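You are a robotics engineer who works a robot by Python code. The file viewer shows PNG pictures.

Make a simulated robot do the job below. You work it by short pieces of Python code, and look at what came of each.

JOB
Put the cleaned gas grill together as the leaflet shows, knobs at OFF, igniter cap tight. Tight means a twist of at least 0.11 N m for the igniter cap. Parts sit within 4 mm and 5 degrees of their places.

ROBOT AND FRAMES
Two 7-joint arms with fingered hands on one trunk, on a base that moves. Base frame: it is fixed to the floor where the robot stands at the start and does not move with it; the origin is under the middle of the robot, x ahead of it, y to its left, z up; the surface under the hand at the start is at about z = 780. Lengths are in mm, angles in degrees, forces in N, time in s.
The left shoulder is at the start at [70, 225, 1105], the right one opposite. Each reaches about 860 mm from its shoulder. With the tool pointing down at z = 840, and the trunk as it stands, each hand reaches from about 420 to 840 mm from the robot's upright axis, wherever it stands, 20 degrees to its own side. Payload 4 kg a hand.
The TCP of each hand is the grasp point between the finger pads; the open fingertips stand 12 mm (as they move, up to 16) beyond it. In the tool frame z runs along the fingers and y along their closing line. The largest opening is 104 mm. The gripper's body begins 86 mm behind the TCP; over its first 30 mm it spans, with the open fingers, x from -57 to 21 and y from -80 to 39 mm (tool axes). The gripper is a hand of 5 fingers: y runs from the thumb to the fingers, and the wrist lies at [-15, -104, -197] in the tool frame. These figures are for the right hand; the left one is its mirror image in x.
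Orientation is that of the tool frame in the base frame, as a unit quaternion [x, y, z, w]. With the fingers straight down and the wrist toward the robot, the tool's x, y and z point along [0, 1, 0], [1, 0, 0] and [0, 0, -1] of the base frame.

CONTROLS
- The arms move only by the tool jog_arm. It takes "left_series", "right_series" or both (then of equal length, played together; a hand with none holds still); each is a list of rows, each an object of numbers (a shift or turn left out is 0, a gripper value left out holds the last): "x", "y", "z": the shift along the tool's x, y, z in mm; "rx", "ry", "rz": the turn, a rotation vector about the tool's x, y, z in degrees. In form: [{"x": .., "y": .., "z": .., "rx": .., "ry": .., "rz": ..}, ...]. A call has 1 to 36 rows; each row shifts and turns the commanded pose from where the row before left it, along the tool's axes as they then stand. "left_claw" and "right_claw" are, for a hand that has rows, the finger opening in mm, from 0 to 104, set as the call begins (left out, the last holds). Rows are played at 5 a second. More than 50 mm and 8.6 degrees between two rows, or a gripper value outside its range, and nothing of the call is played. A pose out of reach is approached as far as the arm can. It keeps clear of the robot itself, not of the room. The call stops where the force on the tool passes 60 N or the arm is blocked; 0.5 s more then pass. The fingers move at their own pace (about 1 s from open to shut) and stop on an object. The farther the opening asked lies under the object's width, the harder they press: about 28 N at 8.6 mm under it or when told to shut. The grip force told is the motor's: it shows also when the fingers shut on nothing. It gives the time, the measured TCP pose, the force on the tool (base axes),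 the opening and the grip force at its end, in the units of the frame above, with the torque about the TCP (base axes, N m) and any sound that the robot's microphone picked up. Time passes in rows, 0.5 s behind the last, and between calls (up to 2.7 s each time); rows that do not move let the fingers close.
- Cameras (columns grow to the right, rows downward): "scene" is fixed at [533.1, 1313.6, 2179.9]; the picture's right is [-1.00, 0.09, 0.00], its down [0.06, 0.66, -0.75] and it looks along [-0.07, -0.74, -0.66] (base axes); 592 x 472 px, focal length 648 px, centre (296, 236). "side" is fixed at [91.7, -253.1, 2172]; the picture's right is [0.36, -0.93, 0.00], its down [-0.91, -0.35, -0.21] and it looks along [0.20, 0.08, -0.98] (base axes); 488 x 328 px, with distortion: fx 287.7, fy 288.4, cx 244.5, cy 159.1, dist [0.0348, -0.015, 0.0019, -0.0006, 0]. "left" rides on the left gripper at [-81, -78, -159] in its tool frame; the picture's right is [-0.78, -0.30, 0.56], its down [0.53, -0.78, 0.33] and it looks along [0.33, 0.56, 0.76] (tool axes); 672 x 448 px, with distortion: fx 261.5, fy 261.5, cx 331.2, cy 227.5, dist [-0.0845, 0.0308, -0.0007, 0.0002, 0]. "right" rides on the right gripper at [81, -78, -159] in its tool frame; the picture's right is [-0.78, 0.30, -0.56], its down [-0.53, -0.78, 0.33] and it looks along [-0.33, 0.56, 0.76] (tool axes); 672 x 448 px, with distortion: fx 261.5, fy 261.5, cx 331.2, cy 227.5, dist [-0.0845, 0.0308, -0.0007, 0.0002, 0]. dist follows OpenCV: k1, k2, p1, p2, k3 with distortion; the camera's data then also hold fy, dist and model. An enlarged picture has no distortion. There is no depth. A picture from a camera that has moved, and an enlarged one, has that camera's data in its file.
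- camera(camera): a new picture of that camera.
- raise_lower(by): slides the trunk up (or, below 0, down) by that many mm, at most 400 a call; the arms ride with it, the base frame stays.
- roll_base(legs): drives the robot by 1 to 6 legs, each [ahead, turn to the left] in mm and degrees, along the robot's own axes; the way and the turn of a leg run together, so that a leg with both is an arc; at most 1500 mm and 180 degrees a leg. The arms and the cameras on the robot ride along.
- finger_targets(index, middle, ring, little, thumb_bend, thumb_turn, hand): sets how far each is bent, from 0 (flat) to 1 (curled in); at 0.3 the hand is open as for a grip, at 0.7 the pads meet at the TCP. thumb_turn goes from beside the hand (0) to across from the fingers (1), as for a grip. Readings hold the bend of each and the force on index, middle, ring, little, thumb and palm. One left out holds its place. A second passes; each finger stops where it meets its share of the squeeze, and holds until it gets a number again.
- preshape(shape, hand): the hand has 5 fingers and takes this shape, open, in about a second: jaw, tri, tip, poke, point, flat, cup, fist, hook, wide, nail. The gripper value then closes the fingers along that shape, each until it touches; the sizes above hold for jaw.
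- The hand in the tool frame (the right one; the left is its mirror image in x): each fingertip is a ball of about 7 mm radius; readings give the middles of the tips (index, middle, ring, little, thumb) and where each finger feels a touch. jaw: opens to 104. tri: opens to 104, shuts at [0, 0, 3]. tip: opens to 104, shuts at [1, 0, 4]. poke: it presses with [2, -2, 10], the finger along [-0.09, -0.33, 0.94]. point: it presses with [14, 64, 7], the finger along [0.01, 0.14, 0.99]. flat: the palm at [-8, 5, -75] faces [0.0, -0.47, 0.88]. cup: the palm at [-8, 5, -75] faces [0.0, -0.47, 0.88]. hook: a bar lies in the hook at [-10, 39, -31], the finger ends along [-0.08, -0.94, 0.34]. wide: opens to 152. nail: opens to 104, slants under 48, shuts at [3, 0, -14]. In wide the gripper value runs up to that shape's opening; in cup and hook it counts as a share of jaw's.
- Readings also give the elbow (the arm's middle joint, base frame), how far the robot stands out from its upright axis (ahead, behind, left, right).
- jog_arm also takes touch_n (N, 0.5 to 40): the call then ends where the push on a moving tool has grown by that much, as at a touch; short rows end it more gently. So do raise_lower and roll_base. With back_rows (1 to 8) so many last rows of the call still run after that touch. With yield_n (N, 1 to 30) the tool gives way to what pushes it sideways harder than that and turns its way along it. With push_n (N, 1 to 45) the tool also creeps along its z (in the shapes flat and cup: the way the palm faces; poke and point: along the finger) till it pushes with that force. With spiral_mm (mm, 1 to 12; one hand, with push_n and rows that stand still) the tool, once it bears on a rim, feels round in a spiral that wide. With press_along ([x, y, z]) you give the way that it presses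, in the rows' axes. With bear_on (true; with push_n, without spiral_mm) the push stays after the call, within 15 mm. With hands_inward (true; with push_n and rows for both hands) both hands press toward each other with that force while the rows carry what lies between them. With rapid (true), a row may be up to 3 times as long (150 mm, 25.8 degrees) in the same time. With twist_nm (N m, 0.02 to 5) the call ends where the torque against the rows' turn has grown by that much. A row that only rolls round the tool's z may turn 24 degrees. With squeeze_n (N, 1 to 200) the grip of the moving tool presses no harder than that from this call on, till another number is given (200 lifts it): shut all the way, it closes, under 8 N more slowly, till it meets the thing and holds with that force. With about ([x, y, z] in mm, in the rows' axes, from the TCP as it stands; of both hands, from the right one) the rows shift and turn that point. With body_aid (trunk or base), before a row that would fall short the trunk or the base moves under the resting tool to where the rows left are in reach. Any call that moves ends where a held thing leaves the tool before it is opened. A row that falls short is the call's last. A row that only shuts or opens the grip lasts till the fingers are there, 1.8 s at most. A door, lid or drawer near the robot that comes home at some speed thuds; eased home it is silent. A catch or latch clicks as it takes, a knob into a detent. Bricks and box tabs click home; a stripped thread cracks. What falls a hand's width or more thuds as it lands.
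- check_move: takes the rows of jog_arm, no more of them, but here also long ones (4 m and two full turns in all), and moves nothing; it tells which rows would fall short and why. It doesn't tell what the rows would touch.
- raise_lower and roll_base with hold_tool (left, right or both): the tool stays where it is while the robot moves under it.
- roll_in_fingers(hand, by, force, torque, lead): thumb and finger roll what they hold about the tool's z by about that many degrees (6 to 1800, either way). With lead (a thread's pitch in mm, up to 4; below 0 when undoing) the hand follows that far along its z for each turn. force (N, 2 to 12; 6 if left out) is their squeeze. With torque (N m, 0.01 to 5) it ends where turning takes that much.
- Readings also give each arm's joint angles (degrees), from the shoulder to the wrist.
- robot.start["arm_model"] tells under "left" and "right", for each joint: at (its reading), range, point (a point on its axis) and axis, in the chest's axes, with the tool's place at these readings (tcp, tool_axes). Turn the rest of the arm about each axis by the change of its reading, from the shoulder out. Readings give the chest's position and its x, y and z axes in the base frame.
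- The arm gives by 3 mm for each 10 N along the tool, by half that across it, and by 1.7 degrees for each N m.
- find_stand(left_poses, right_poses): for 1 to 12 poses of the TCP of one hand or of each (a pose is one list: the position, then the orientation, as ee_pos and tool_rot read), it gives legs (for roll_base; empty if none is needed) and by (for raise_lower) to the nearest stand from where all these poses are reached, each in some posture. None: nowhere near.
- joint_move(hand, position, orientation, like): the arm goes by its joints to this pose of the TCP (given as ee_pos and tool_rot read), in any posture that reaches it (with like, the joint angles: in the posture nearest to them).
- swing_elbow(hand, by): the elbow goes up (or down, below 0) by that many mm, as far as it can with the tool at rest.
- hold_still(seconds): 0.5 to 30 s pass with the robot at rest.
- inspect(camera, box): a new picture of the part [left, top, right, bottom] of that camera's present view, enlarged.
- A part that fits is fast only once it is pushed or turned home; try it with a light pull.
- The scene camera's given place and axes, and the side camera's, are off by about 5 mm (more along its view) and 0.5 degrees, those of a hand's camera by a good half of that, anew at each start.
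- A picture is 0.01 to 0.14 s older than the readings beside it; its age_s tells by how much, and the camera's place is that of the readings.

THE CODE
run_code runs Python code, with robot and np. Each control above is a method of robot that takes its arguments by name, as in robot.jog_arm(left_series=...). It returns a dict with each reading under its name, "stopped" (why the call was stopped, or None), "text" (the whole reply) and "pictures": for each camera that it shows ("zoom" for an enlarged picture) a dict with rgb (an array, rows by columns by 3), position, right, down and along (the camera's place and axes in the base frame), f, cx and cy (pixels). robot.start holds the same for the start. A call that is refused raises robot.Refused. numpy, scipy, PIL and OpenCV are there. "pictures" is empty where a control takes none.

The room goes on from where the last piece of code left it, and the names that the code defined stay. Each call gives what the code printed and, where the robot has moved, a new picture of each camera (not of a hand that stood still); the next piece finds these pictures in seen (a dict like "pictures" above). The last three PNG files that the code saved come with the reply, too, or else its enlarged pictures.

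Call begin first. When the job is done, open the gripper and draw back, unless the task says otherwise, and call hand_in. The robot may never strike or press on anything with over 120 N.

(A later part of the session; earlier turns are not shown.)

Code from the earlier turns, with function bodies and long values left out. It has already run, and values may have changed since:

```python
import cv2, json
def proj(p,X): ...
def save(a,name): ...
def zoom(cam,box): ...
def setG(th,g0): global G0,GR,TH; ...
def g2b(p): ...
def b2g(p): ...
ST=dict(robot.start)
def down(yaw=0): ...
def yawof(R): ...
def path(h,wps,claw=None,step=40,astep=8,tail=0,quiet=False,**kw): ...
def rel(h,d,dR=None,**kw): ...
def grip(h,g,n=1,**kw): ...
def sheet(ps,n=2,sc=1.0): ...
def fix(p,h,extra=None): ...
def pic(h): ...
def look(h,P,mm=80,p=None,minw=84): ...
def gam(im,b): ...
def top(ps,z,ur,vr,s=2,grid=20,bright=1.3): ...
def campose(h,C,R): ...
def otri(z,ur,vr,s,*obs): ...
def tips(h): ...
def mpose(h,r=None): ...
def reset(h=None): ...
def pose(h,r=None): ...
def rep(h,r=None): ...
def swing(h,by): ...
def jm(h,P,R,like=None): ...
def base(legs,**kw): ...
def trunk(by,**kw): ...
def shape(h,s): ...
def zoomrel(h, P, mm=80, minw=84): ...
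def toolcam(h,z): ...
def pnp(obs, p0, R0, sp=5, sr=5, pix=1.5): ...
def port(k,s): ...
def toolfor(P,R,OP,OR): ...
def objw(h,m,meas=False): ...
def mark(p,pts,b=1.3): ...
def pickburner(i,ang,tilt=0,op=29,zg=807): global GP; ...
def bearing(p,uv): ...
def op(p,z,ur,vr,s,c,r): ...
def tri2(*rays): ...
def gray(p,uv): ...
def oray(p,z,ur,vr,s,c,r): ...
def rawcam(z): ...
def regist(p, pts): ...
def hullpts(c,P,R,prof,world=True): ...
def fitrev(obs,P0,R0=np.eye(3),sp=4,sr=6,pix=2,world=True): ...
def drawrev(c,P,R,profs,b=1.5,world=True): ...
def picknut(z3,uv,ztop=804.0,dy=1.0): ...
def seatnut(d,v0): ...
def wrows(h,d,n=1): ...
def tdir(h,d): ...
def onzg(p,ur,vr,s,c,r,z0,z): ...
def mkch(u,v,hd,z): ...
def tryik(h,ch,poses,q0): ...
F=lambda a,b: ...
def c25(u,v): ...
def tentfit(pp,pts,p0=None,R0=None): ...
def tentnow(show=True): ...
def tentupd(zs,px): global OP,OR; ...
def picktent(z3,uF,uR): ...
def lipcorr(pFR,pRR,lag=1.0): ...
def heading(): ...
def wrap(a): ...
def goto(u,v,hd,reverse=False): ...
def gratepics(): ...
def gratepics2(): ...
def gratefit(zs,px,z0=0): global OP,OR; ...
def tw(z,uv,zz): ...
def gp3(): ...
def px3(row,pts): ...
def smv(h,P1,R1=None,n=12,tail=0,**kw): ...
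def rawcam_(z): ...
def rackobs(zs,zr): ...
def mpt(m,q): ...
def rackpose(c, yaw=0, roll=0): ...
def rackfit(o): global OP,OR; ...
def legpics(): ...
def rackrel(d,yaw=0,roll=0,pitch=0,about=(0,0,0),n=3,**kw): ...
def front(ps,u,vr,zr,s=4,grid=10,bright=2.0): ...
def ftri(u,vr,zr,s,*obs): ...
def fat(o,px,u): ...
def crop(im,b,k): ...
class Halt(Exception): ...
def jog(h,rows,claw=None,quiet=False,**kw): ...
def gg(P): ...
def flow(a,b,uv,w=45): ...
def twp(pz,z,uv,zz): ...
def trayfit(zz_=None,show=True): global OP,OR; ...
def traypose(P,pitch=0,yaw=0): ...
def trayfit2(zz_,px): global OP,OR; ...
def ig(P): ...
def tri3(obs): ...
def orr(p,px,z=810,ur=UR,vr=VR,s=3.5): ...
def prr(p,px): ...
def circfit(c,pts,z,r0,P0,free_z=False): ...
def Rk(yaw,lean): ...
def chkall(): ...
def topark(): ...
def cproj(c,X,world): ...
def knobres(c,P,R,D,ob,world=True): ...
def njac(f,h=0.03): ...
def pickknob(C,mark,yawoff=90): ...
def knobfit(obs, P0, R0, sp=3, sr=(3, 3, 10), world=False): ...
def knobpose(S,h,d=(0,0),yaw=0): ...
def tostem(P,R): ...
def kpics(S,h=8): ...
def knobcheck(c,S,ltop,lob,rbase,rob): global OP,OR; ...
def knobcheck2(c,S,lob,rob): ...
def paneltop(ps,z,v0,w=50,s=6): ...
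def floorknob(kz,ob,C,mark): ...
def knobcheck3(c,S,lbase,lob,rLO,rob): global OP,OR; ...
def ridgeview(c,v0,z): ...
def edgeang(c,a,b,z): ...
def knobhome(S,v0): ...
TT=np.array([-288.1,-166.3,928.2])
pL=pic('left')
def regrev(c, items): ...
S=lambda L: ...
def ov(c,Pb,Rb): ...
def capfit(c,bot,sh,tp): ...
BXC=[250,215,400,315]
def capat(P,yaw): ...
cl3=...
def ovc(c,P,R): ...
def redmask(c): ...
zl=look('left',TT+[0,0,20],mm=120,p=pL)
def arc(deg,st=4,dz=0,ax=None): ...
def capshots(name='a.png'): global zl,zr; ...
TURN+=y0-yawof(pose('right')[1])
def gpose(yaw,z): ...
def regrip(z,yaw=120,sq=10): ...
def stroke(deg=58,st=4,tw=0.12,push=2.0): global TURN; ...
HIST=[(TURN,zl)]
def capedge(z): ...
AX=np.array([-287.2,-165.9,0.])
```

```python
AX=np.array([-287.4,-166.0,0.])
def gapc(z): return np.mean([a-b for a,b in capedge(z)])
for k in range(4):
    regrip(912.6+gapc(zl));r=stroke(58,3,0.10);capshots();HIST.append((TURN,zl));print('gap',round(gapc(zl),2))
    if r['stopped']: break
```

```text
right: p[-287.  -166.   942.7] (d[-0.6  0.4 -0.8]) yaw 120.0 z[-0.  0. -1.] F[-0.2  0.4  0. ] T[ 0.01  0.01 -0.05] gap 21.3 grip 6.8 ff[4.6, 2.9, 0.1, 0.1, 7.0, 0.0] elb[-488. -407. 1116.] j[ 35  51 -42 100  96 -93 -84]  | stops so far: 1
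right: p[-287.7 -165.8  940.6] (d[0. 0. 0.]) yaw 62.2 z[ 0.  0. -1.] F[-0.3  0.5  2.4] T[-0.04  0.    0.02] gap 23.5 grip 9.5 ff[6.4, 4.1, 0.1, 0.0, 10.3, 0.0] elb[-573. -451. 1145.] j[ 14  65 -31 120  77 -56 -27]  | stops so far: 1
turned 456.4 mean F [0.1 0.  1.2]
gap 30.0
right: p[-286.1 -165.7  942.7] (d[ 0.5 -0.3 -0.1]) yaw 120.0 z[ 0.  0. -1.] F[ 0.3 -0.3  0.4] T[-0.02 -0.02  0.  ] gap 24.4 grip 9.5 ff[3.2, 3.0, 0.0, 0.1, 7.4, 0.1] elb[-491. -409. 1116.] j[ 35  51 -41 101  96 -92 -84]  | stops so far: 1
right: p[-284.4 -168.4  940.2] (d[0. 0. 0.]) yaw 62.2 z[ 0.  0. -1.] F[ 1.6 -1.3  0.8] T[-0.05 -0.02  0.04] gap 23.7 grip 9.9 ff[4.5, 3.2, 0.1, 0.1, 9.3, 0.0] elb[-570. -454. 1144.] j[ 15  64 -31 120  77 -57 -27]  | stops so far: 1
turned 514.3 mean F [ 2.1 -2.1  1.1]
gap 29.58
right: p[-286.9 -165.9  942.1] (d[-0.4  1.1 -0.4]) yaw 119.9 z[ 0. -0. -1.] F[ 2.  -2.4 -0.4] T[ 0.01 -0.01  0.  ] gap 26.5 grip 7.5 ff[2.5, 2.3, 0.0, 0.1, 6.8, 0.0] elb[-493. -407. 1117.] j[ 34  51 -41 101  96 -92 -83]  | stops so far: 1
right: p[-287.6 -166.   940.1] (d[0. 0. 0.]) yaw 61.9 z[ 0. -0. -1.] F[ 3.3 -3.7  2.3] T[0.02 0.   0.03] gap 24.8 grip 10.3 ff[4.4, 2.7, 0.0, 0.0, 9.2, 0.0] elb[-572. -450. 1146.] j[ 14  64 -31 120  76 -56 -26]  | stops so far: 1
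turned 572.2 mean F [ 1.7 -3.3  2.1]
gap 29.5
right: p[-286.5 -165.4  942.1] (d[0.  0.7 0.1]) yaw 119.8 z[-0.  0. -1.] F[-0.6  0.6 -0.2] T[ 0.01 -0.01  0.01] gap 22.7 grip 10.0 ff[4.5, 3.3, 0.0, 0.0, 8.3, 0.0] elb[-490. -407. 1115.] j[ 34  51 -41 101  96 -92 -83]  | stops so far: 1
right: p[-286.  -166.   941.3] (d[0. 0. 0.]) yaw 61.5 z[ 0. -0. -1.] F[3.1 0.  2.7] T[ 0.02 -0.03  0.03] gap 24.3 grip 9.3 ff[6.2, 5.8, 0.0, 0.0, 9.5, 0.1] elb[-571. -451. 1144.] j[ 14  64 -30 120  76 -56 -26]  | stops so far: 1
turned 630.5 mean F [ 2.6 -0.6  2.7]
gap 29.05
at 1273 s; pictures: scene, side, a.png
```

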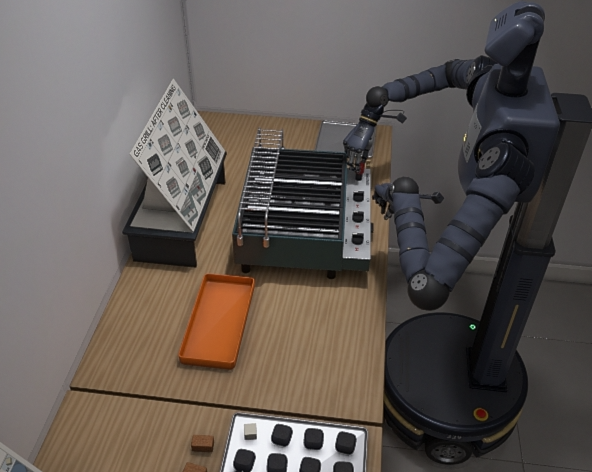

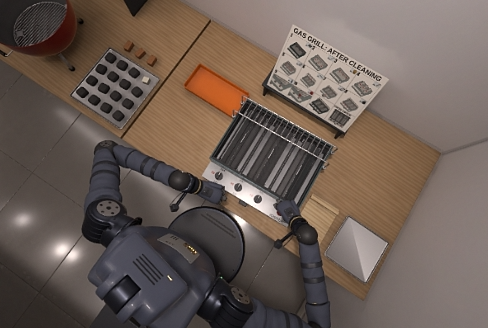

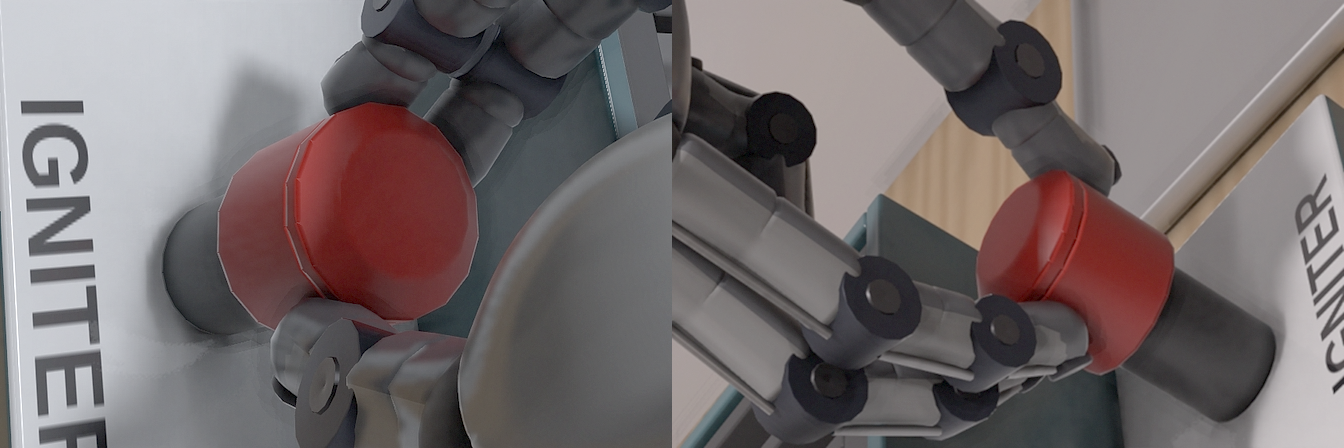

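```python
for k in range(3):
    regrip(912.6+gapc(zl));r=stroke(58,3,0.10);capshots();HIST.append((TURN,zl));print('gap',round(gapc(zl),2))
    if r['stopped'] or ST['right_wrist_torque'][2]>0.07: break
```

```text
right: p[-286.3 -166.8  942.1] (d[ 0.4 -0.4  0.3]) yaw 120.1 z[-0.  0. -1.] F[-0.5  1.  -0.4] T[-0.01  0.02 -0.01] gap 25.4 grip 7.1 ff[4.1, 2.6, 0.0, 0.0, 5.2, 0.0] elb[-486. -407. 1118.] j[ 34  50 -41 100  96 -93 -84]  | stops so far: 1
right: p[-285.5 -167.   940.9] (d[0. 0. 0.]) yaw 62.3 z[ 0. -0. -1.] F[ 2.6 -1.7  0.9] T[0.   0.   0.04] gap 24.4 grip 10.0 ff[5.0, 3.7, 0.0, 0.1, 8.6, 0.1] elb[-570. -450. 1144.] j[ 14  64 -30 120  77 -57 -27]  | stops so far: 1
turned 688.3 mean F [ 2.7 -2.   2.3]
gap 28.8
right: p[-287.2 -166.3  941.7] (d[-0.4  0.2  0.1]) yaw 120.0 z[ 0. -0. -1.] F[-0.8  2.1  0.1] T[0.   0.03 0.01] gap 23.8 grip 9.9 ff[5.6, 3.3, 0.0, 0.0, 8.1, 0.0] elb[-489. -403. 1115.] j[ 34  51 -41 101  96 -93 -84]  | stops so far: 1
right: p[-286.9 -166.8  940.7] (d[0. 0. 0.]) yaw 62.1 z[-0.  0. -1.] F[ 2.9 -0.8  2.5] T[0.03 0.04 0.  ] gap 24.6 grip 10.0 ff[5.9, 3.9, 0.1, 0.1, 9.5, 0.0] elb[-574. -450. 1144.] j[ 14  64 -30 120  77 -57 -27]  | stops so far: 1
turned 746.3 mean F [ 1.2 -1.3  1.8]
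gap 28.55
right: p[-286.3 -165.6  940.7] (d[ 0.6  0.7 -0.4]) yaw 119.9 z[ 0.  0. -1.] F[ 0.6 -0.1  0.6] T[ 0.03 -0.    0.01] gap 23.0 grip 7.7 ff[4.1, 2.9, 0.0, 0.1, 6.9, 0.0] elb[-489. -403. 1116.] j[ 34  50 -41 100  96 -93 -84]  | stops so far: 1
right: p[-285.5 -167.9  939.5] (d[0. 0. 0.]) yaw 61.9 z[ 0. -0. -1.] F[ 2.7 -2.4  1.8] T[-0.02  0.01  0.01] gap 23.0 grip 10.1 ff[5.9, 2.5, 0.0, 0.0, 9.6, 0.0] elb[-571. -451. 1144.] j[ 13  64 -30 120  76 -57 -27]  | stops so far: 1
turned 804.3 mean F [ 2.5 -2.4  1.9]
gap 28.22
at 1307 s; pictures: scene, side, a.png
```

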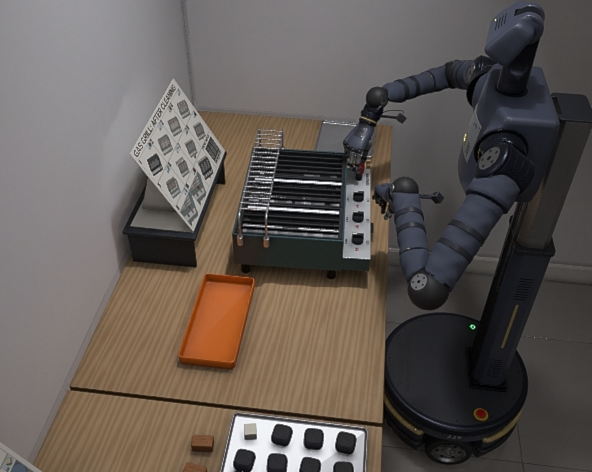

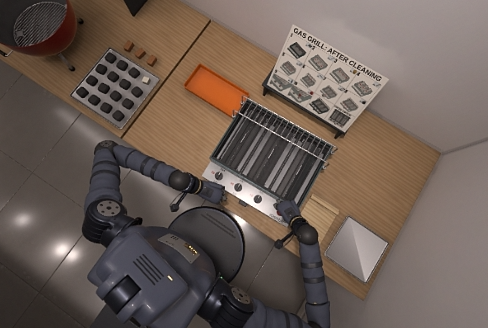

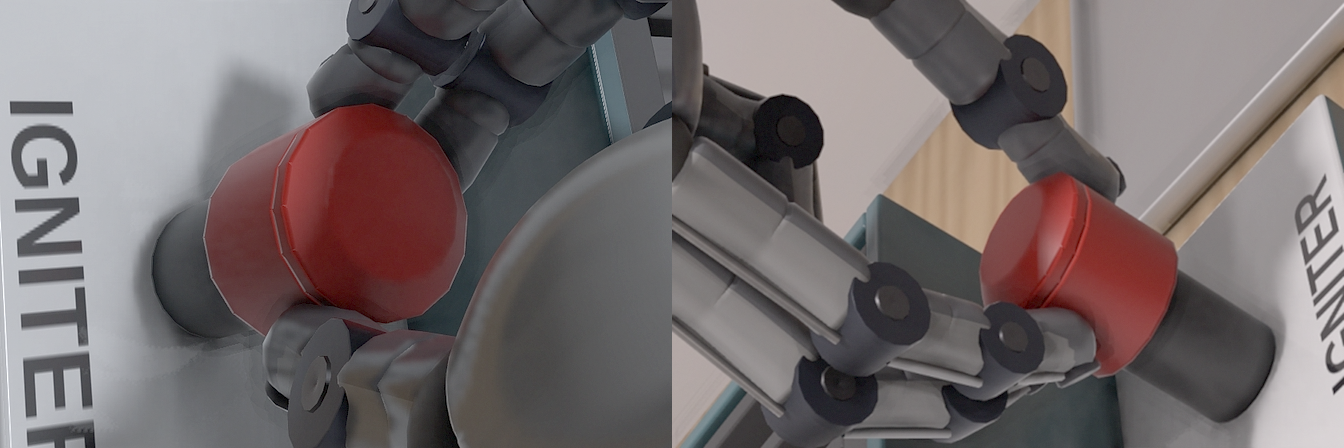

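```python
for k in range(4):
    regrip(912.8+gapc(zl));r=stroke(58,3,0.10);capshots();HIST.append((TURN,zl));print('gap',round(gapc(zl),2))
    if r['stopped'] or ST['right_wrist_torque'][2]>0.07: break
```

```text
right: p[-287.1 -166.1  941. ] (d[-0.3 -0.1 -0.2]) yaw 120.0 z[-0.  0. -1.] F[-0.2 -1.  -0.5] T[0. 0. 0.] gap 23.8 grip 9.8 ff[4.4, 3.9, 0.1, 0.1, 9.5, 0.0] elb[-492. -407. 1114.] j[ 34  50 -41 100  96 -93 -84]  | stops so far: 1
right: p[-286.8 -166.2  938.6] (d[0. 0. 0.]) yaw 62.0 z[ 0. -0. -1.] F[-0.5 -3.2  3.4] T[-0.01  0.02 -0.02] gap 24.4 grip 10.1 ff[3.6, 3.7, 0.0, 0.0, 10.2, 0.0] elb[-570. -447. 1142.] j[ 13  64 -30 120  76 -57 -27]  | stops so far: 1
turned 862.3 mean F [-0.  -3.2  1.8]
gap 28.0
right: p[-286.6 -166.2  940.7] (d[ 0.3 -0.1 -0.4]) yaw 120.0 z[ 0.  0. -1.] F[ 0.8 -0.9 -0.1] T[-0.03 -0.02  0.01] gap 24.3 grip 9.5 ff[4.5, 3.3, 0.0, 0.0, 8.0, 0.1] elb[-490. -405. 1114.] j[ 34  50 -40 100  96 -93 -84]  | stops so far: 1
right: p[-285.7 -166.8  940.1] (d[0. 0. 0.]) yaw 61.7 z[ 0.  0. -1.] F[-0.5 -5.   1.7] T[-0.07  0.04  0.02] gap 23.5 grip 9.7 ff[4.0, 2.7, 0.0, 0.0, 10.2, 0.1] elb[-572. -448. 1145.] j[ 13  64 -29 120  76 -57 -27]  | stops so far: 1
turned 920.6 mean F [ 0.3 -3.9  2.1]
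gap 27.7
right: p[-286.5 -166.1  939.3] (d[ 0.3  0.2 -0.9]) yaw 120.0 z[ 0. -0. -1.] F[-0.3 -0.3 -0.2] T[0.04 0.05 0.  ] gap 21.6 grip 9.1 ff[5.0, 3.3, 0.0, 0.1, 8.0, 0.0] elb[-491. -403. 1115.] j[ 34  50 -41 101  95 -93 -83]  | stops so far: 1
right: p[-285.6 -167.1  938.3] (d[0. 0. 0.]) yaw 62.4 z[-0.01 -0.01 -1.  ] F[ 3.5 -1.9  0.7] T[ 0.01 -0.04 -0.01] gap 23.2 grip 9.5 ff[5.9, 5.0, 0.0, 0.1, 10.0, 0.0] elb[-571. -448. 1139.] j[ 14  63 -30 120  76 -58 -27]  | stops so far: 1
turned 978.3 mean F [ 1.6 -2.4  2.4]
gap 27.42
right: p[-286.5 -165.2  939.9] (d[ 0.4  0.9 -0.4]) yaw 120.0 z[ 0.  0. -1.] F[-0.2  0.1  0.2] T[ 0.01  0.04 -0.04] gap 24.7 grip 9.5 ff[4.9, 2.7, 0.0, 0.0, 7.6, 0.0] elb[-490. -404. 1112.] j[ 34  50 -40 101  95 -93 -84]  | stops so far: 1
right: p[-286.8 -166.9  938.6] (d[0. 0. 0.]) yaw 62.0 z[ 0. -0. -1.] F[1.7 0.2 1.2] T[ 0.02  0.01 -0.02] gap 25.2 grip 9.9 ff[5.5, 2.2, 0.1, 0.1, 7.1, 0.0] elb[-572. -451. 1141.] j[ 13  63 -29 120  76 -57 -27]  | stops so far: 1
turned 1036.2 mean F [ 1.  -0.4  1.6]
gap 27.05
at 1353 s; pictures: scene, side, a.png
```

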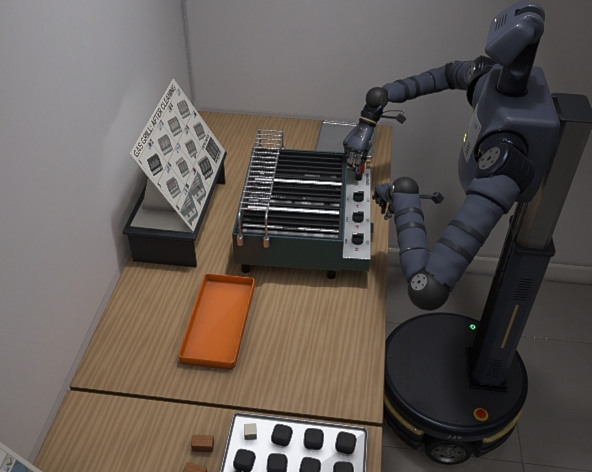

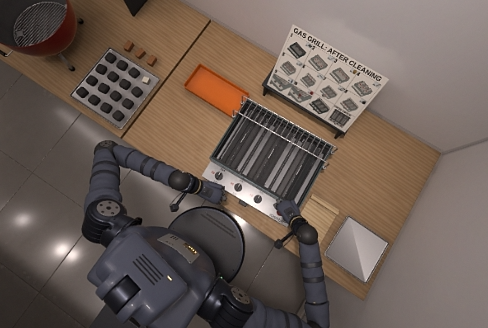

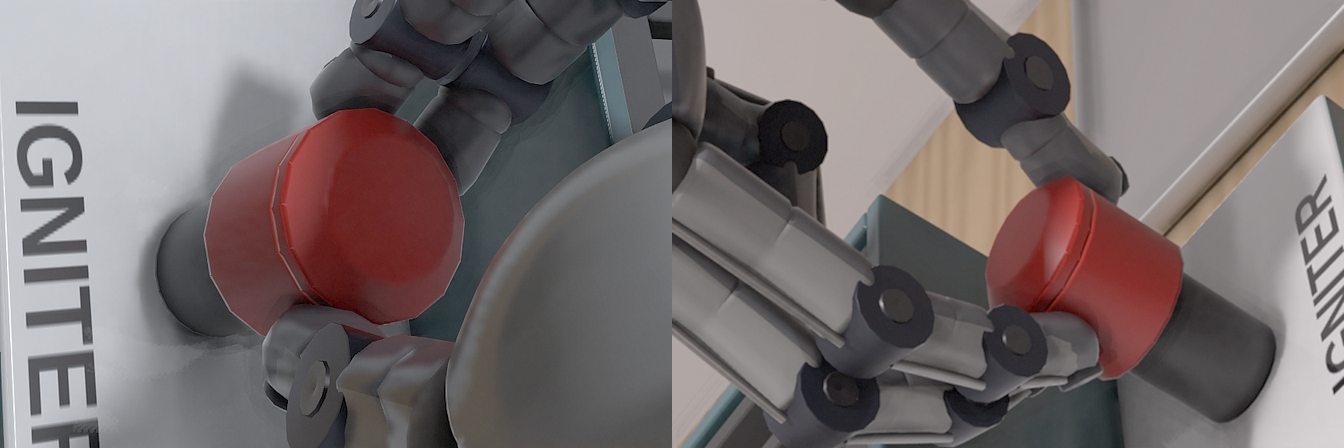

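```python
for k in range(3):
    regrip(912.8+gapc(zl));r=stroke(58,2,0.10);capshots();HIST.append((TURN,zl));print('gap',round(gapc(zl),2))
    if r['stopped'] or ST['right_wrist_torque'][2]>0.07: break
print(r['text'][-300:])
```

```text
right: p[-286.7 -165.8  939.2] (d[-0.1  0.2 -0.6]) yaw 119.8 z[ 0. -0. -1.] F[-1.8  0.7  0.6] T[0.02 0.01 0.01] gap 21.9 grip 10.0 ff[5.6, 4.4, 0.0, 0.0, 9.8, 0.0] elb[-491. -402. 1112.] j[ 34  50 -40 100  95 -93 -84]  | stops so far: 1
right: p[-286.3 -166.4  937.6] (d[0. 0. 0.]) yaw 61.8 z[-0.  0. -1.] F[-1.5 -1.   2.8] T[-0.05  0.05  0.08] gap 21.3 grip 9.8 ff[6.8, 3.8, 0.0, 0.1, 10.9, 0.1] elb[-575. -449. 1139.] j[ 13  63 -29 120  76 -57 -27]  | stops so far: 1
turned 1094.3 mean F [-1.4 -2.3  2.2]
gap 26.78
 z of: [130.0, -180.0]
trunk travel left (down, up): [-784.0, 156.0]
robot x, y, heading: [-174.9, -68.7, -12.0]
stands out: [474.0, 270.0, 520.0, 595.0]
chest position: [-177.9, -72.0, 1289.1]
chest axes: [[0.9773, -0.2119, 0.0004], [0.2119, 0.9773, 0.0004], [-0.0005, -0.0003, 1.0]]
stops so far: 1
at 1366 s; pictures: scene, right, side, a.png
```

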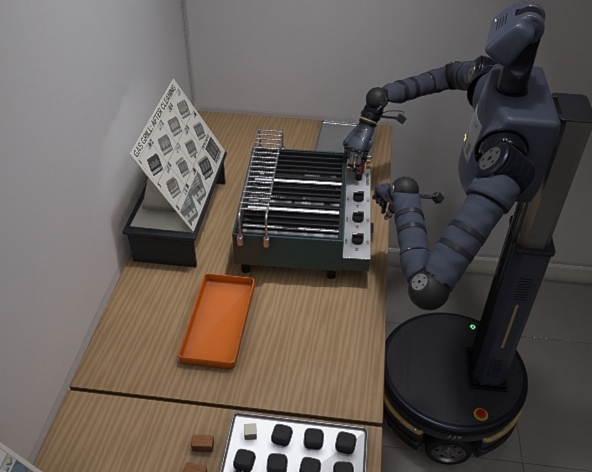

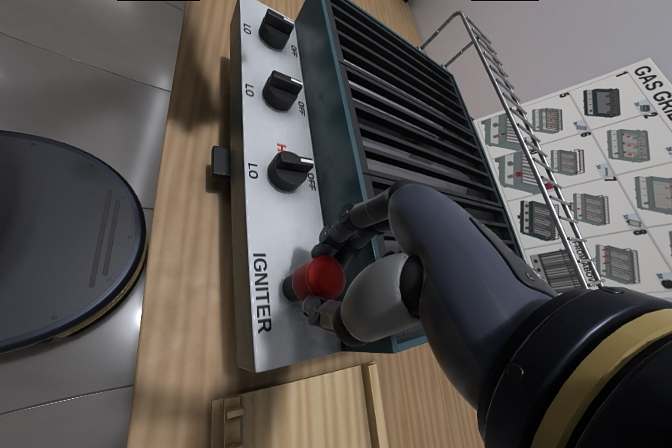

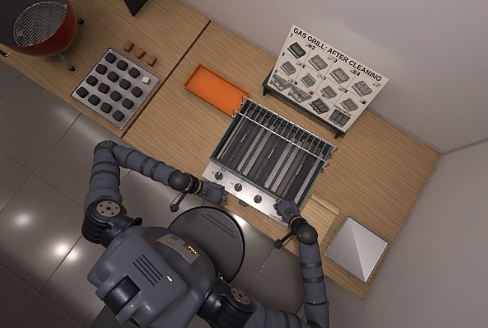

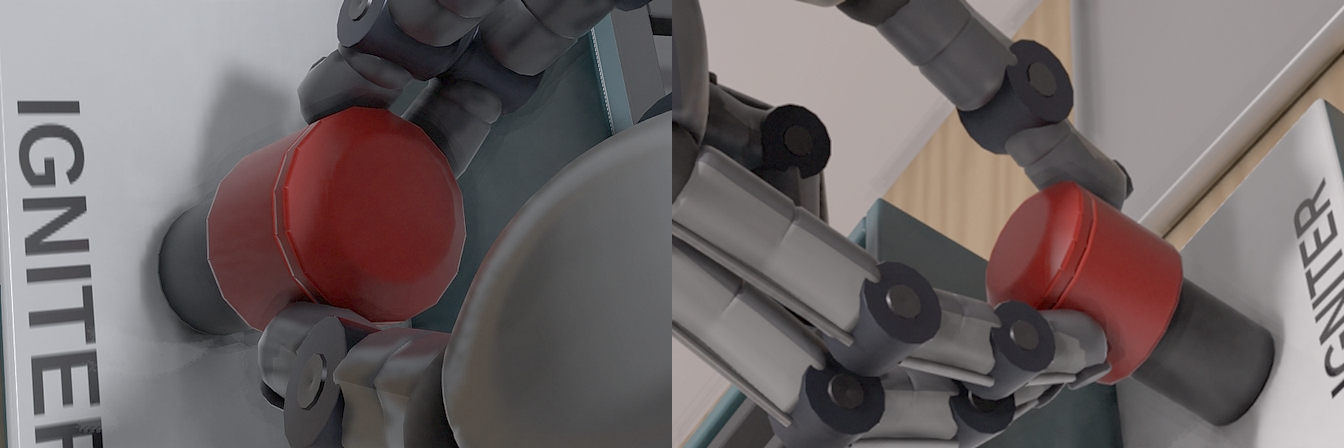

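```python
def tz(n=5):
    v=[];f=[];snd=[]
    for i in range(n):
        r=jog('right',[{'x':0}],quiet=True);v.append(r['right_wrist_torque'][2]);f.append(np.array(r['right_ft_force'])@GR)
    print('Tz %.3f'%np.mean(v),v,'F',np.mean(f,0).round(1),'grip',r['right_grip_force'],'yaw %.1f'%yawof(mpose('right')[1]));return np.mean(v)
tz(5)
grip('right',42,n=3,quiet=True)
y=yawof(pose('right')[1]);z=912.8+26.8
path('right',[gpose(a,z) for a in np.linspace(y,112,9)],tail=2,touch_n=5)
T0=tz(8)
grip('right',0,n=6,squeeze_n=15);tz(4)
CS=[fix(zoom('right',BXC),'right')];YS=[yawof(pose('right')[1])]
for k in range(3):
    r=path('right',arc(3,1),tail=1,twist_nm=0.12,quiet=True)
    t=tz(5)-T0;CS.append(fix(zoom('right',BXC),'right'));YS.append(yawof(pose('right')[1]))
    if t>0.15 or r['stopped']: break
save(sheet([gam(c['rgb'],1.7) for c in(CS[0],CS[-1])],2,1),'a.png')
```

```text
Tz 0.068 [0.09, 0.09, 0.06, 0.04, 0.06] F [-2.  -2.1  2.4] grip 9.6 yaw 61.8
right: p[-286.9 -166.4  939.6] (d[-0.8 -0.5  0. ]) yaw 112.0 z[-0.  0. -1.] F[-0.1  0.3  0.1] T[-0.01  0.01  0.02] gap 40.8 grip 0.1 ff[0.0, 0.1, 0.1, 0.0, 0.1, 0.0] elb[-502. -414. 1118.] j[ 31  52 -38 103  95 -88 -78]  | stops so far: 1
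Tz 0.011 [0.01, 0.0, -0.01, 0.04, 0.01, 0.01, 0.02, 0.01] F [ 0.1 -0.1  0.2] grip 0.1 yaw 111.8
right: p[-287.6 -166.6  939.4] (d[-0.4 -0.1 -0.3]) yaw 111.8 z[-0.  0. -1.] F[-1.1  0.5  0. ] T[-0.03 -0.01  0.03] gap 25.5 grip 12.4 ff[4.9, 5.0, 0.0, 0.0, 10.1, 0.0] elb[-502. -414. 1118.] j[ 31  52 -38 103  95 -88 -78]  | stops so far: 1
Tz -0.022 [-0.03, -0.03, -0.02, -0.01] F [-0.5 -0.8 -0.2] grip 15.4 yaw 111.8
Tz 0.028 [0.01, 0.01, 0.04, 0.05, 0.03] F [-0.2 -2.8  0.7] grip 14.9 yaw 109.3
Tz 0.078 [0.1, 0.07, 0.06, 0.11, 0.05] F [-0.2 -2.4  0.5] grip 15.0 yaw 106.3
Tz 0.070 [0.08, 0.06, 0.09, 0.09, 0.03] F [ 0.5 -2.6  0.6] grip 15.3 yaw 103.2
at 1386 s; pictures: scene, right, side, a.png
```

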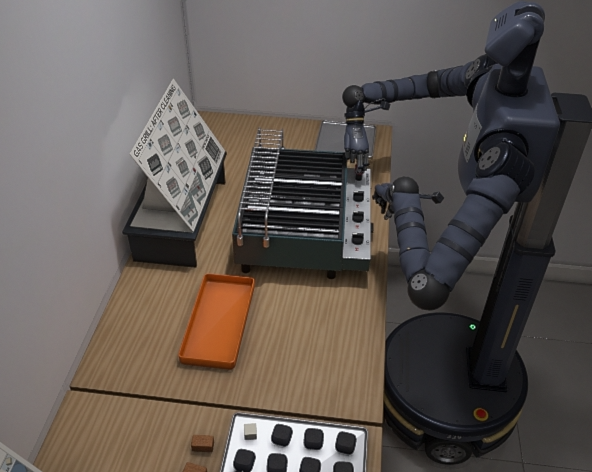

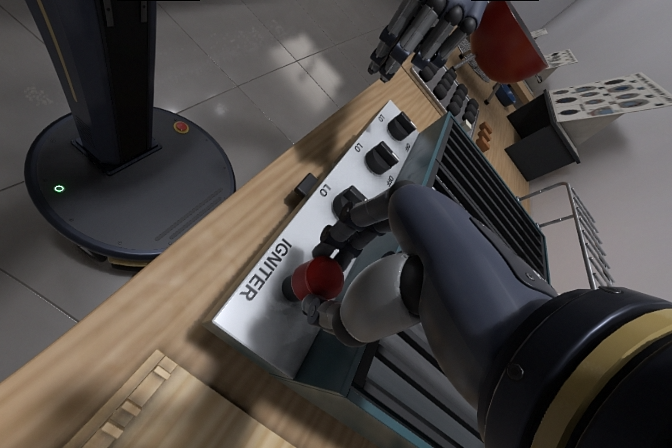

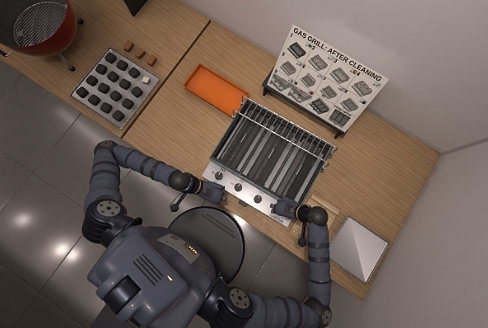

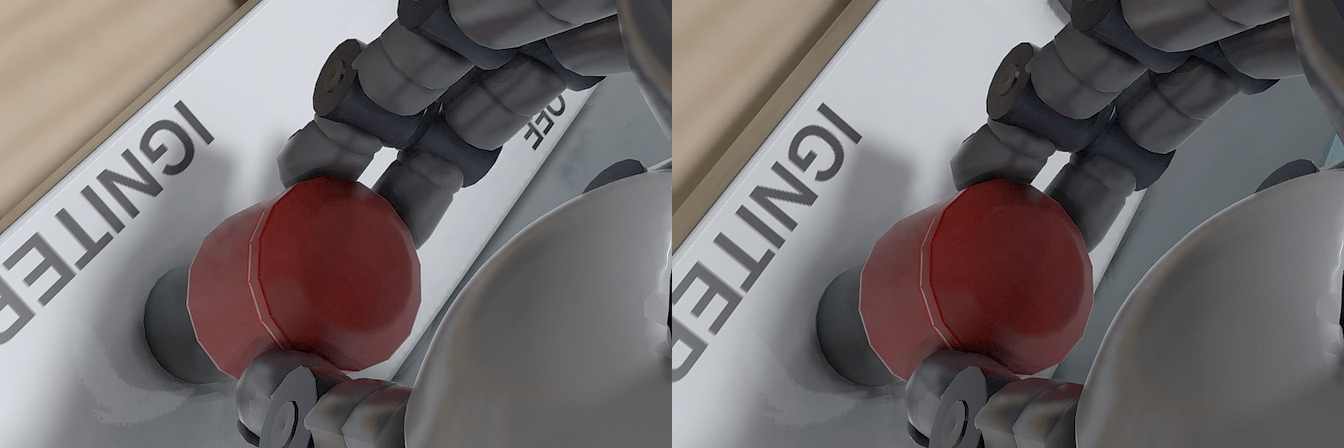

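```python
def snd(r):
    s=[l for l in r['text'].split('\n') if not l.startswith(('left_','right_','t:','trunk','robot x','stands','chest','left joints allow','right joints allow','stops so far'))]
    if s: print('   >>',s)
for k in range(8):
    r=path('right',arc(3,1),tail=1,twist_nm=0.12,quiet=True);snd(r)
    t=tz(5);CS.append(fix(zoom('right',BXC),'right'));YS.append(yawof(pose('right')[1]))
    if t>0.15 or r['stopped']: break
save(sheet([gam(c['rgb'],1.7) for c in(CS[3],CS[-1])],2,1),'a.png');print(YS)
```

```text
Tz 0.062 [0.05, 0.04, 0.09, 0.08, 0.05] F [ 0.  -2.6  0.9] grip 14.8 yaw 100.1
Tz 0.038 [0.07, 0.01, 0.05, 0.02, 0.04] F [-2.1 -2.4  0.6] grip 14.5 yaw 97.0
Tz 0.082 [0.12, 0.09, 0.06, 0.06, 0.08] F [-2.4 -1.5  0.4] grip 14.9 yaw 94.0
Tz 0.090 [0.08, 0.13, 0.1, 0.08, 0.06] F [-2.3 -0.8  0.3] grip 15.1 yaw 91.1
Tz 0.088 [0.11, 0.07, 0.1, 0.08, 0.08] F [-1.6 -1.2  0.7] grip 14.7 yaw 88.4
Tz 0.098 [0.1, 0.09, 0.13, 0.12, 0.05] F [-3.1 -2.9  0.9] grip 14.5 yaw 85.0
Tz 0.114 [0.12, 0.11, 0.09, 0.13, 0.12] F [-1.  -2.4 -0. ] grip 15.1 yaw 82.2
Tz 0.094 [0.07, 0.1, 0.11, 0.09, 0.1] F [-0.4 -3.5  0.6] grip 15.2 yaw 79.3
[np.float64(111.81900241719718), np.float64(109.0630397971133), np.float64(106.20142999776269), np.float64(103.21806426934893), np.float64(100.14153448485649), np.float64(97.08535414121633), np.float64(94.07556959468454), np.float64(91.13694860596473), np.float64(88.28672090897128), np.float64(85.11870847112573), np.float64(82.19616787713362), np.float64(79.27413337004919)]
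at 1406 s; pictures: scene, right, side, a.png
```

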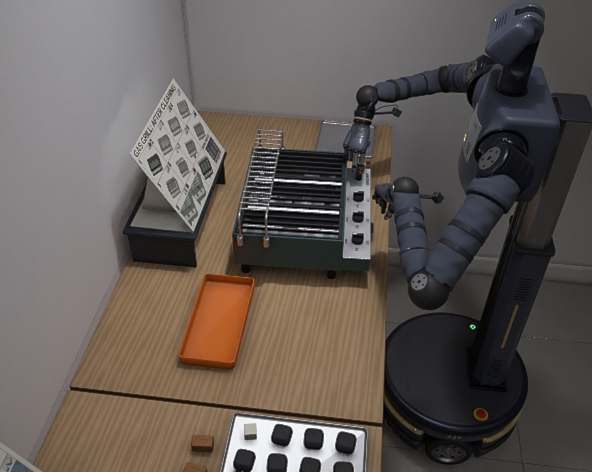

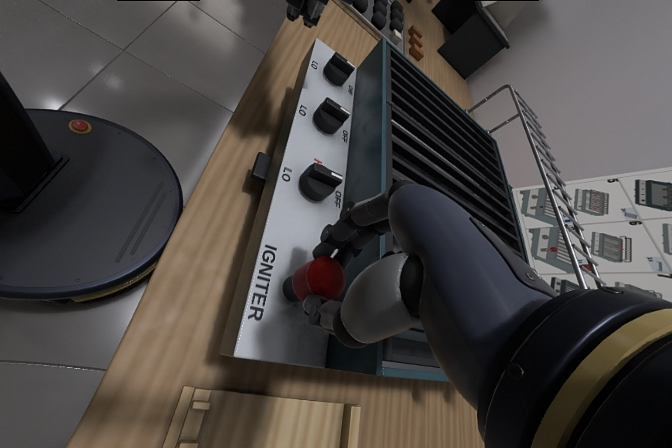

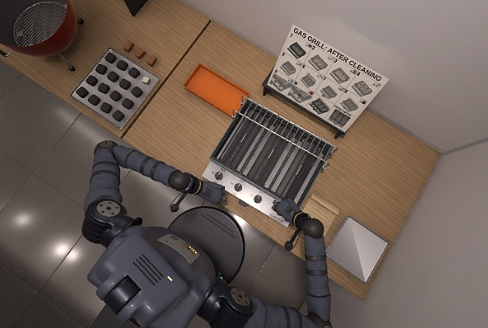

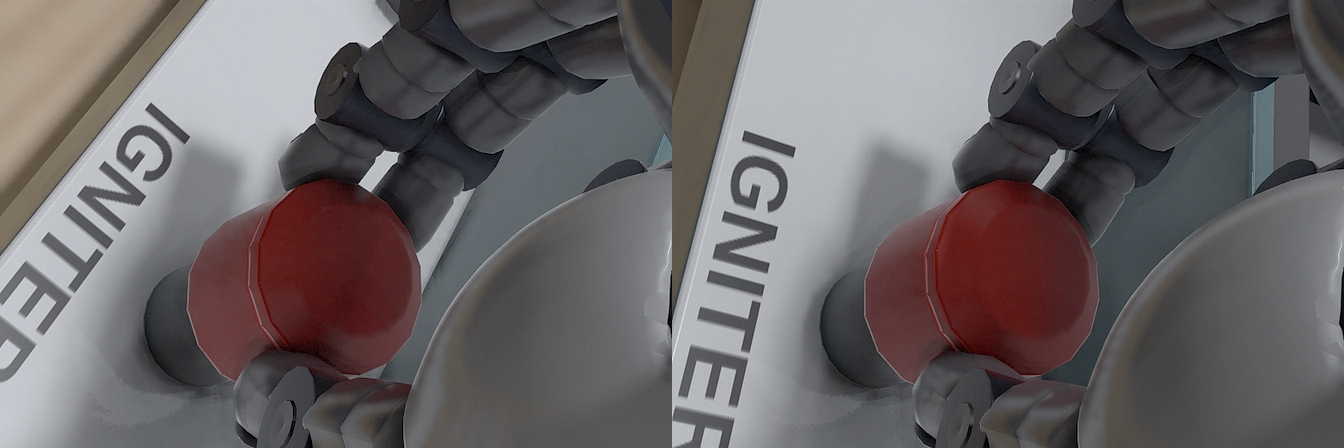

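```python
for k in range(4):
    r=path('right',arc(4,1),tail=1,twist_nm=0.12,quiet=True);snd(r)
    t=tz(6);CS.append(fix(zoom('right',BXC),'right'));YS.append(yawof(pose('right')[1]))
    if t>0.15 or r['stopped']: break
save(sheet([gam(c['rgb'],1.9)[170:390,180:440] for c in CS],4,1.2),'a.png')
```

```text
Tz 0.133 [0.16, 0.15, 0.16, 0.11, 0.09, 0.13] F [-2.  -1.3  0.1] grip 14.9 yaw 75.2
Tz 0.118 [0.13, 0.13, 0.13, 0.12, 0.09, 0.11] F [-2.2 -2.   1. ] grip 14.6 yaw 71.3
Tz 0.130 [0.12, 0.11, 0.16, 0.12, 0.13, 0.14] F [-2.5 -3.2  0.1] grip 14.7 yaw 67.2
Tz 0.142 [0.16, 0.14, 0.15, 0.17, 0.12, 0.11] F [-2.3 -1.9  0.2] grip 15.0 yaw 63.0
at 1418 s; pictures: scene, right, side, a.png
```

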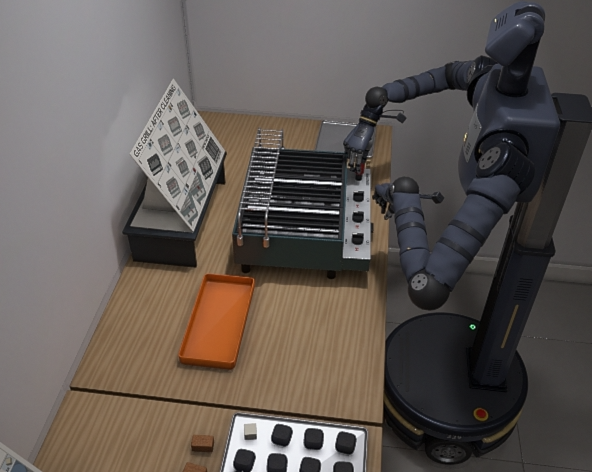

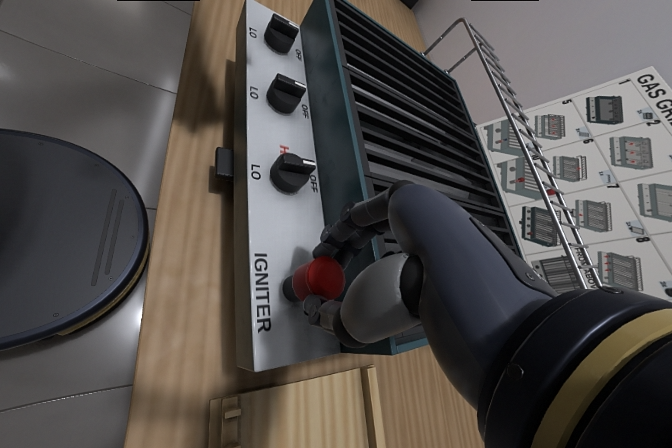

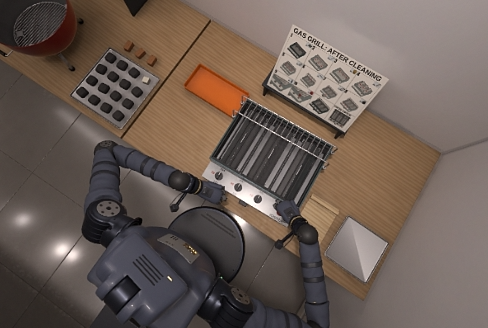

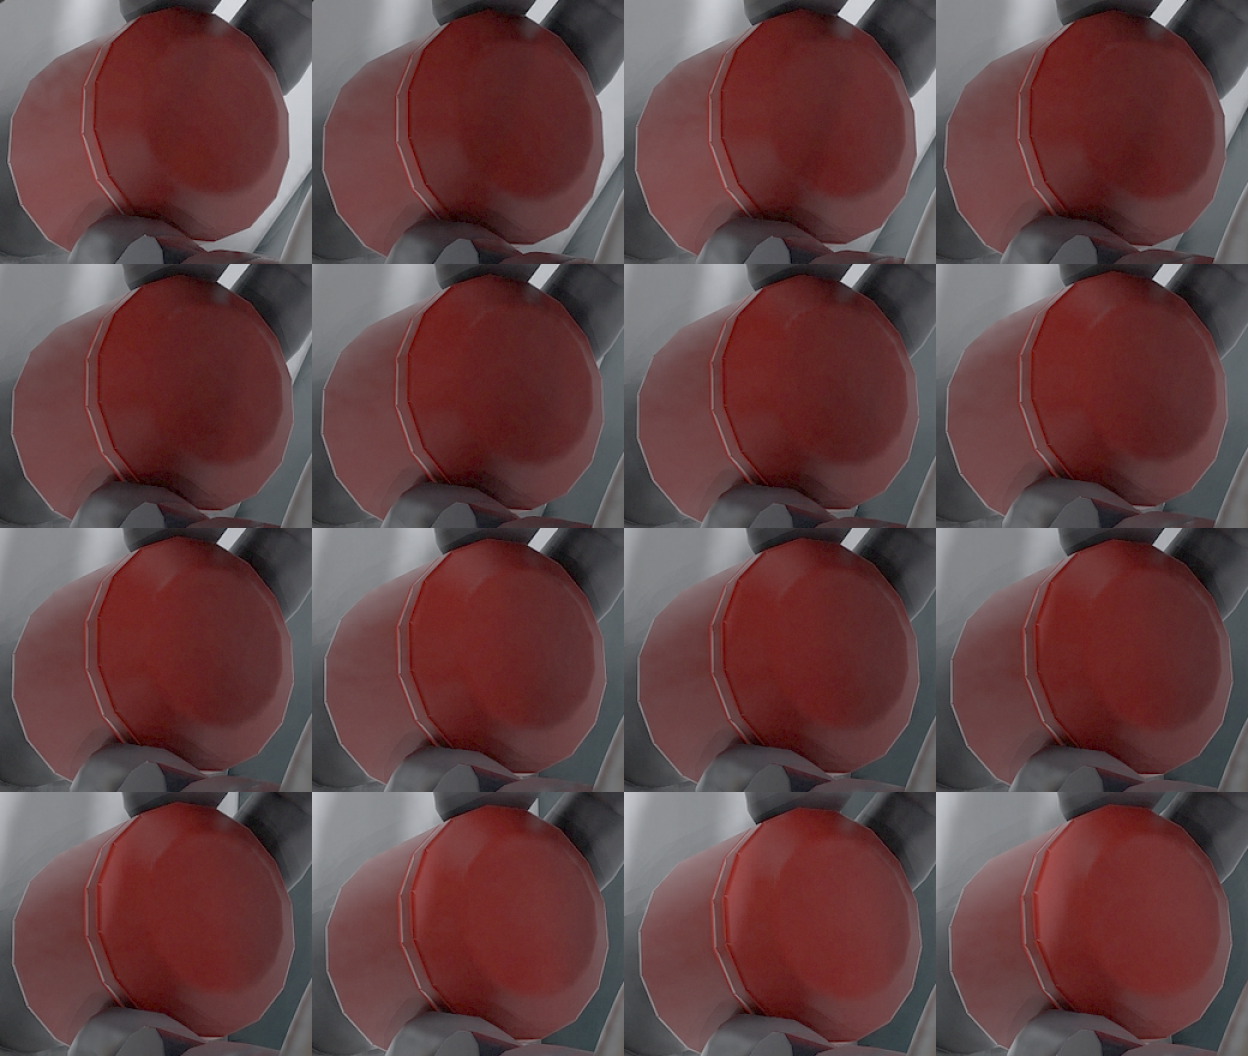

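```python
path('right',arc(-3,1),tail=1,quiet=True)
grip('right',42,n=4,quiet=True)
y=yawof(pose('right')[1]);z=939.2
path('right',[gpose(a,z) for a in np.linspace(y,105,8)],tail=2,touch_n=5)
T0=tz(8)
grip('right',0,n=6,squeeze_n=18)
CS=[fix(zoom('right',BXC),'right')];YS=[yawof(pose('right')[1])];TS=[]
for k in range(9):
    r=path('right',arc(4,1),tail=1,twist_nm=0.15,quiet=True);snd(r)
    t=tz(8);TS.append(t);CS.append(fix(zoom('right',BXC),'right'));YS.append(yawof(pose('right')[1]))
    if (len(TS)>1 and np.mean(TS[-2:])>0.158) or t>0.175 or r['stopped']: break
save(sheet([gam(c['rgb'],1.9)[170:390,180:440] for c in CS],4,1.2),'a.png')
```

```text
right: p[-286.6 -166.4  939.1] (d[ 1.  -0.5 -0.5]) yaw 105.0 z[-0. -0. -1.] F[-0.7  0.3  0.2] T[-0.05 -0.01  0.03] gap 41.9 grip 0.0 ff[0.1, 0.0, 0.0, 0.0, 0.0, 0.0] elb[-516. -419. 1122.] j[ 28  54 -37 105  94 -83 -72]  | stops so far: 1
Tz -0.008 [-0.05, 0.01, -0.02, 0.01, -0.01, -0.01, 0.01, 0.0] F [-0.2  0.  -0.2] grip 0.1 yaw 104.9
right: p[-285.9 -167.   938.7] (d[-0.  -0.1 -0.2]) yaw 104.9 z[-0. -0. -1.] F[ 2.1  0.6 -0.6] T[ 0.06  0.   -0.01] gap 23.2 grip 18.0 ff[8.2, 7.7, 0.0, 0.0, 16.0, 0.0] elb[-516. -419. 1117.] j[ 28  54 -37 105  94 -83 -72]  | stops so far: 1
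Tz 0.045 [0.0, 0.02, 0.06, 0.02, 0.09, 0.06, 0.05, 0.06] F [-0.2 -0.4  0.2] grip 18.0 yaw 101.1
Tz 0.115 [0.1, 0.13, 0.13, 0.1, 0.1, 0.12, 0.11, 0.13] F [ 0.3 -2.4 -0. ] grip 18.2 yaw 97.3
Tz 0.158 [0.16, 0.13, 0.2, 0.14, 0.16, 0.18, 0.17, 0.12] F [ 2.3 -2.3  0.3] grip 18.0 yaw 93.0
Tz 0.161 [0.17, 0.14, 0.15, 0.15, 0.19, 0.18, 0.13, 0.18] F [ 2.5 -2.   0. ] grip 18.0 yaw 89.1
at 1442 s; pictures: scene, right, side, a.png
```

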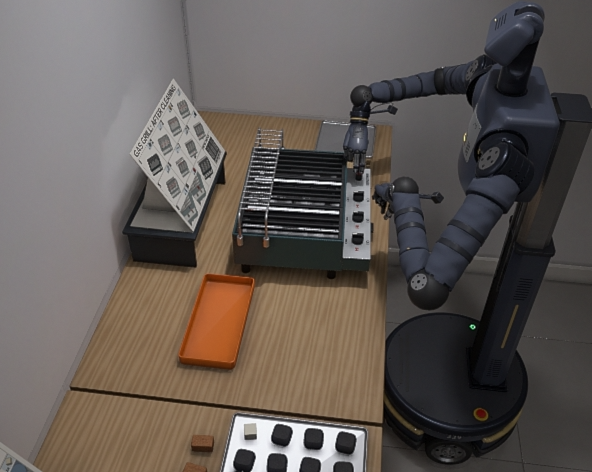

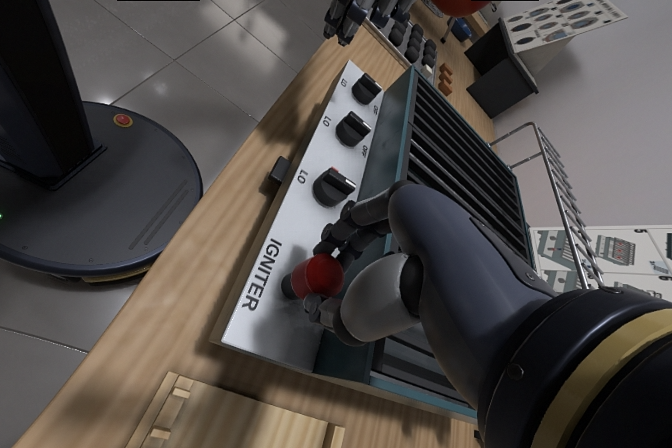

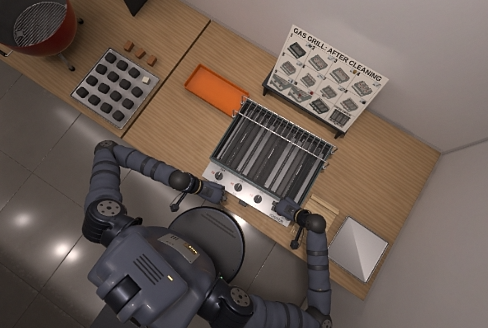

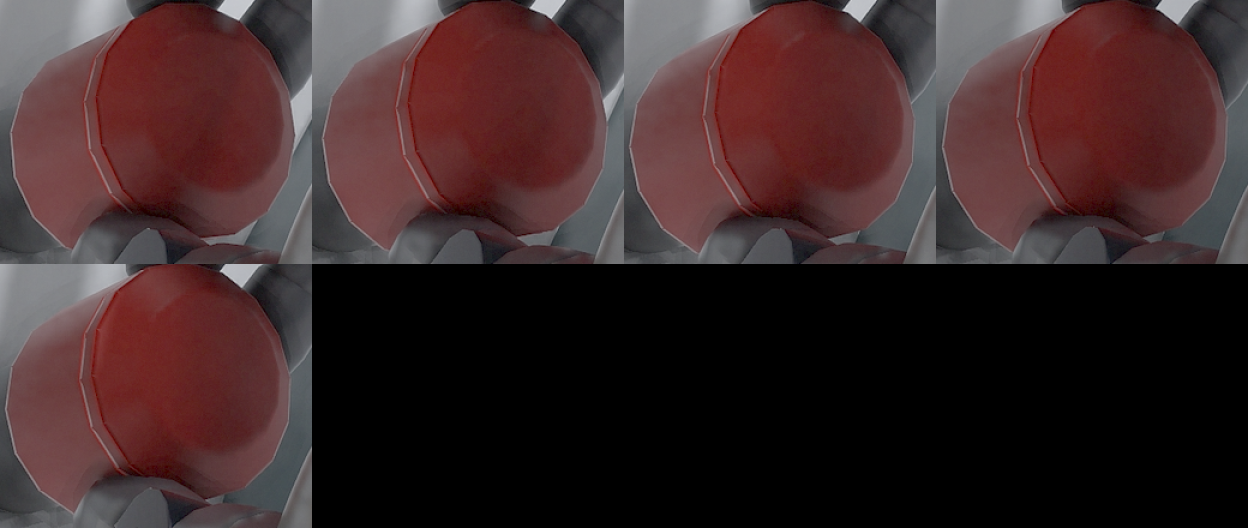

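```python
path('right',arc(-4,1),tail=1,quiet=True)
r=grip('right',44,n=5);snd(r)
r=rel('right',[0,0,20],step=7);r=rel('right',[-10,0,50],step=20,tail=2)
zl=look('left',TT+[0,0,20],mm=120,p=pL);zr=look('right',TT+[0,0,0],mm=100)
save(cv2.resize(gam(zr['rgb'],1.8),None,fx=1.5,fy=1.5),'a.png');save(cv2.resize(gam(zl['rgb'],1.8),None,fx=1.5,fy=1.5),'b.png');print(gapc(zl))
```

```text
right: p[-285.7 -167.4  938.1] (d[-0.4 -0.1  0.1]) yaw 93.0 z[ 0. -0. -1.] F[-0.4  0.   0.3] T[ 0.02 -0.02 -0.01] gap 44.7 grip 0.0 ff[0.0, 0.0, 0.0, 0.1, 0.0, 0.0] elb[-534. -429. 1122.] j[ 24  57 -34 109  92 -75 -62]  | stops so far: 1
right: p[-285.8 -167.3  958.3] (d[-0.9  0.7  0.8]) yaw 93.0 z[ 0.01 -0.   -1.  ] F[ 0.2 -0.8  0.3] T[-0.04 -0.01 -0.03] gap 44.7 grip 0.1 ff[0.0, 0.0, 0.0, 0.1, 0.1, 0.0] elb[-532. -433. 1129.] j[ 25  58 -33 111  93 -77 -60]  | stops so far: 1
right: p[-295.7 -166.9 1008.6] (d[0.7 1.6 1.3]) yaw 93.0 z[ 0.01  0.   -1.  ] F[-0.   0.5  0.1] T[-0.    0.02  0.01] gap 44.7 grip 0.0 ff[0.1, 0.1, 0.2, 0.1, 0.0, 0.0] elb[-531. -442. 1152.] j[ 28  61 -30 116  97 -80 -54]  | stops so far: 1
25.6
at 1448 s; pictures: scene, right, side, a.png, b.png
```

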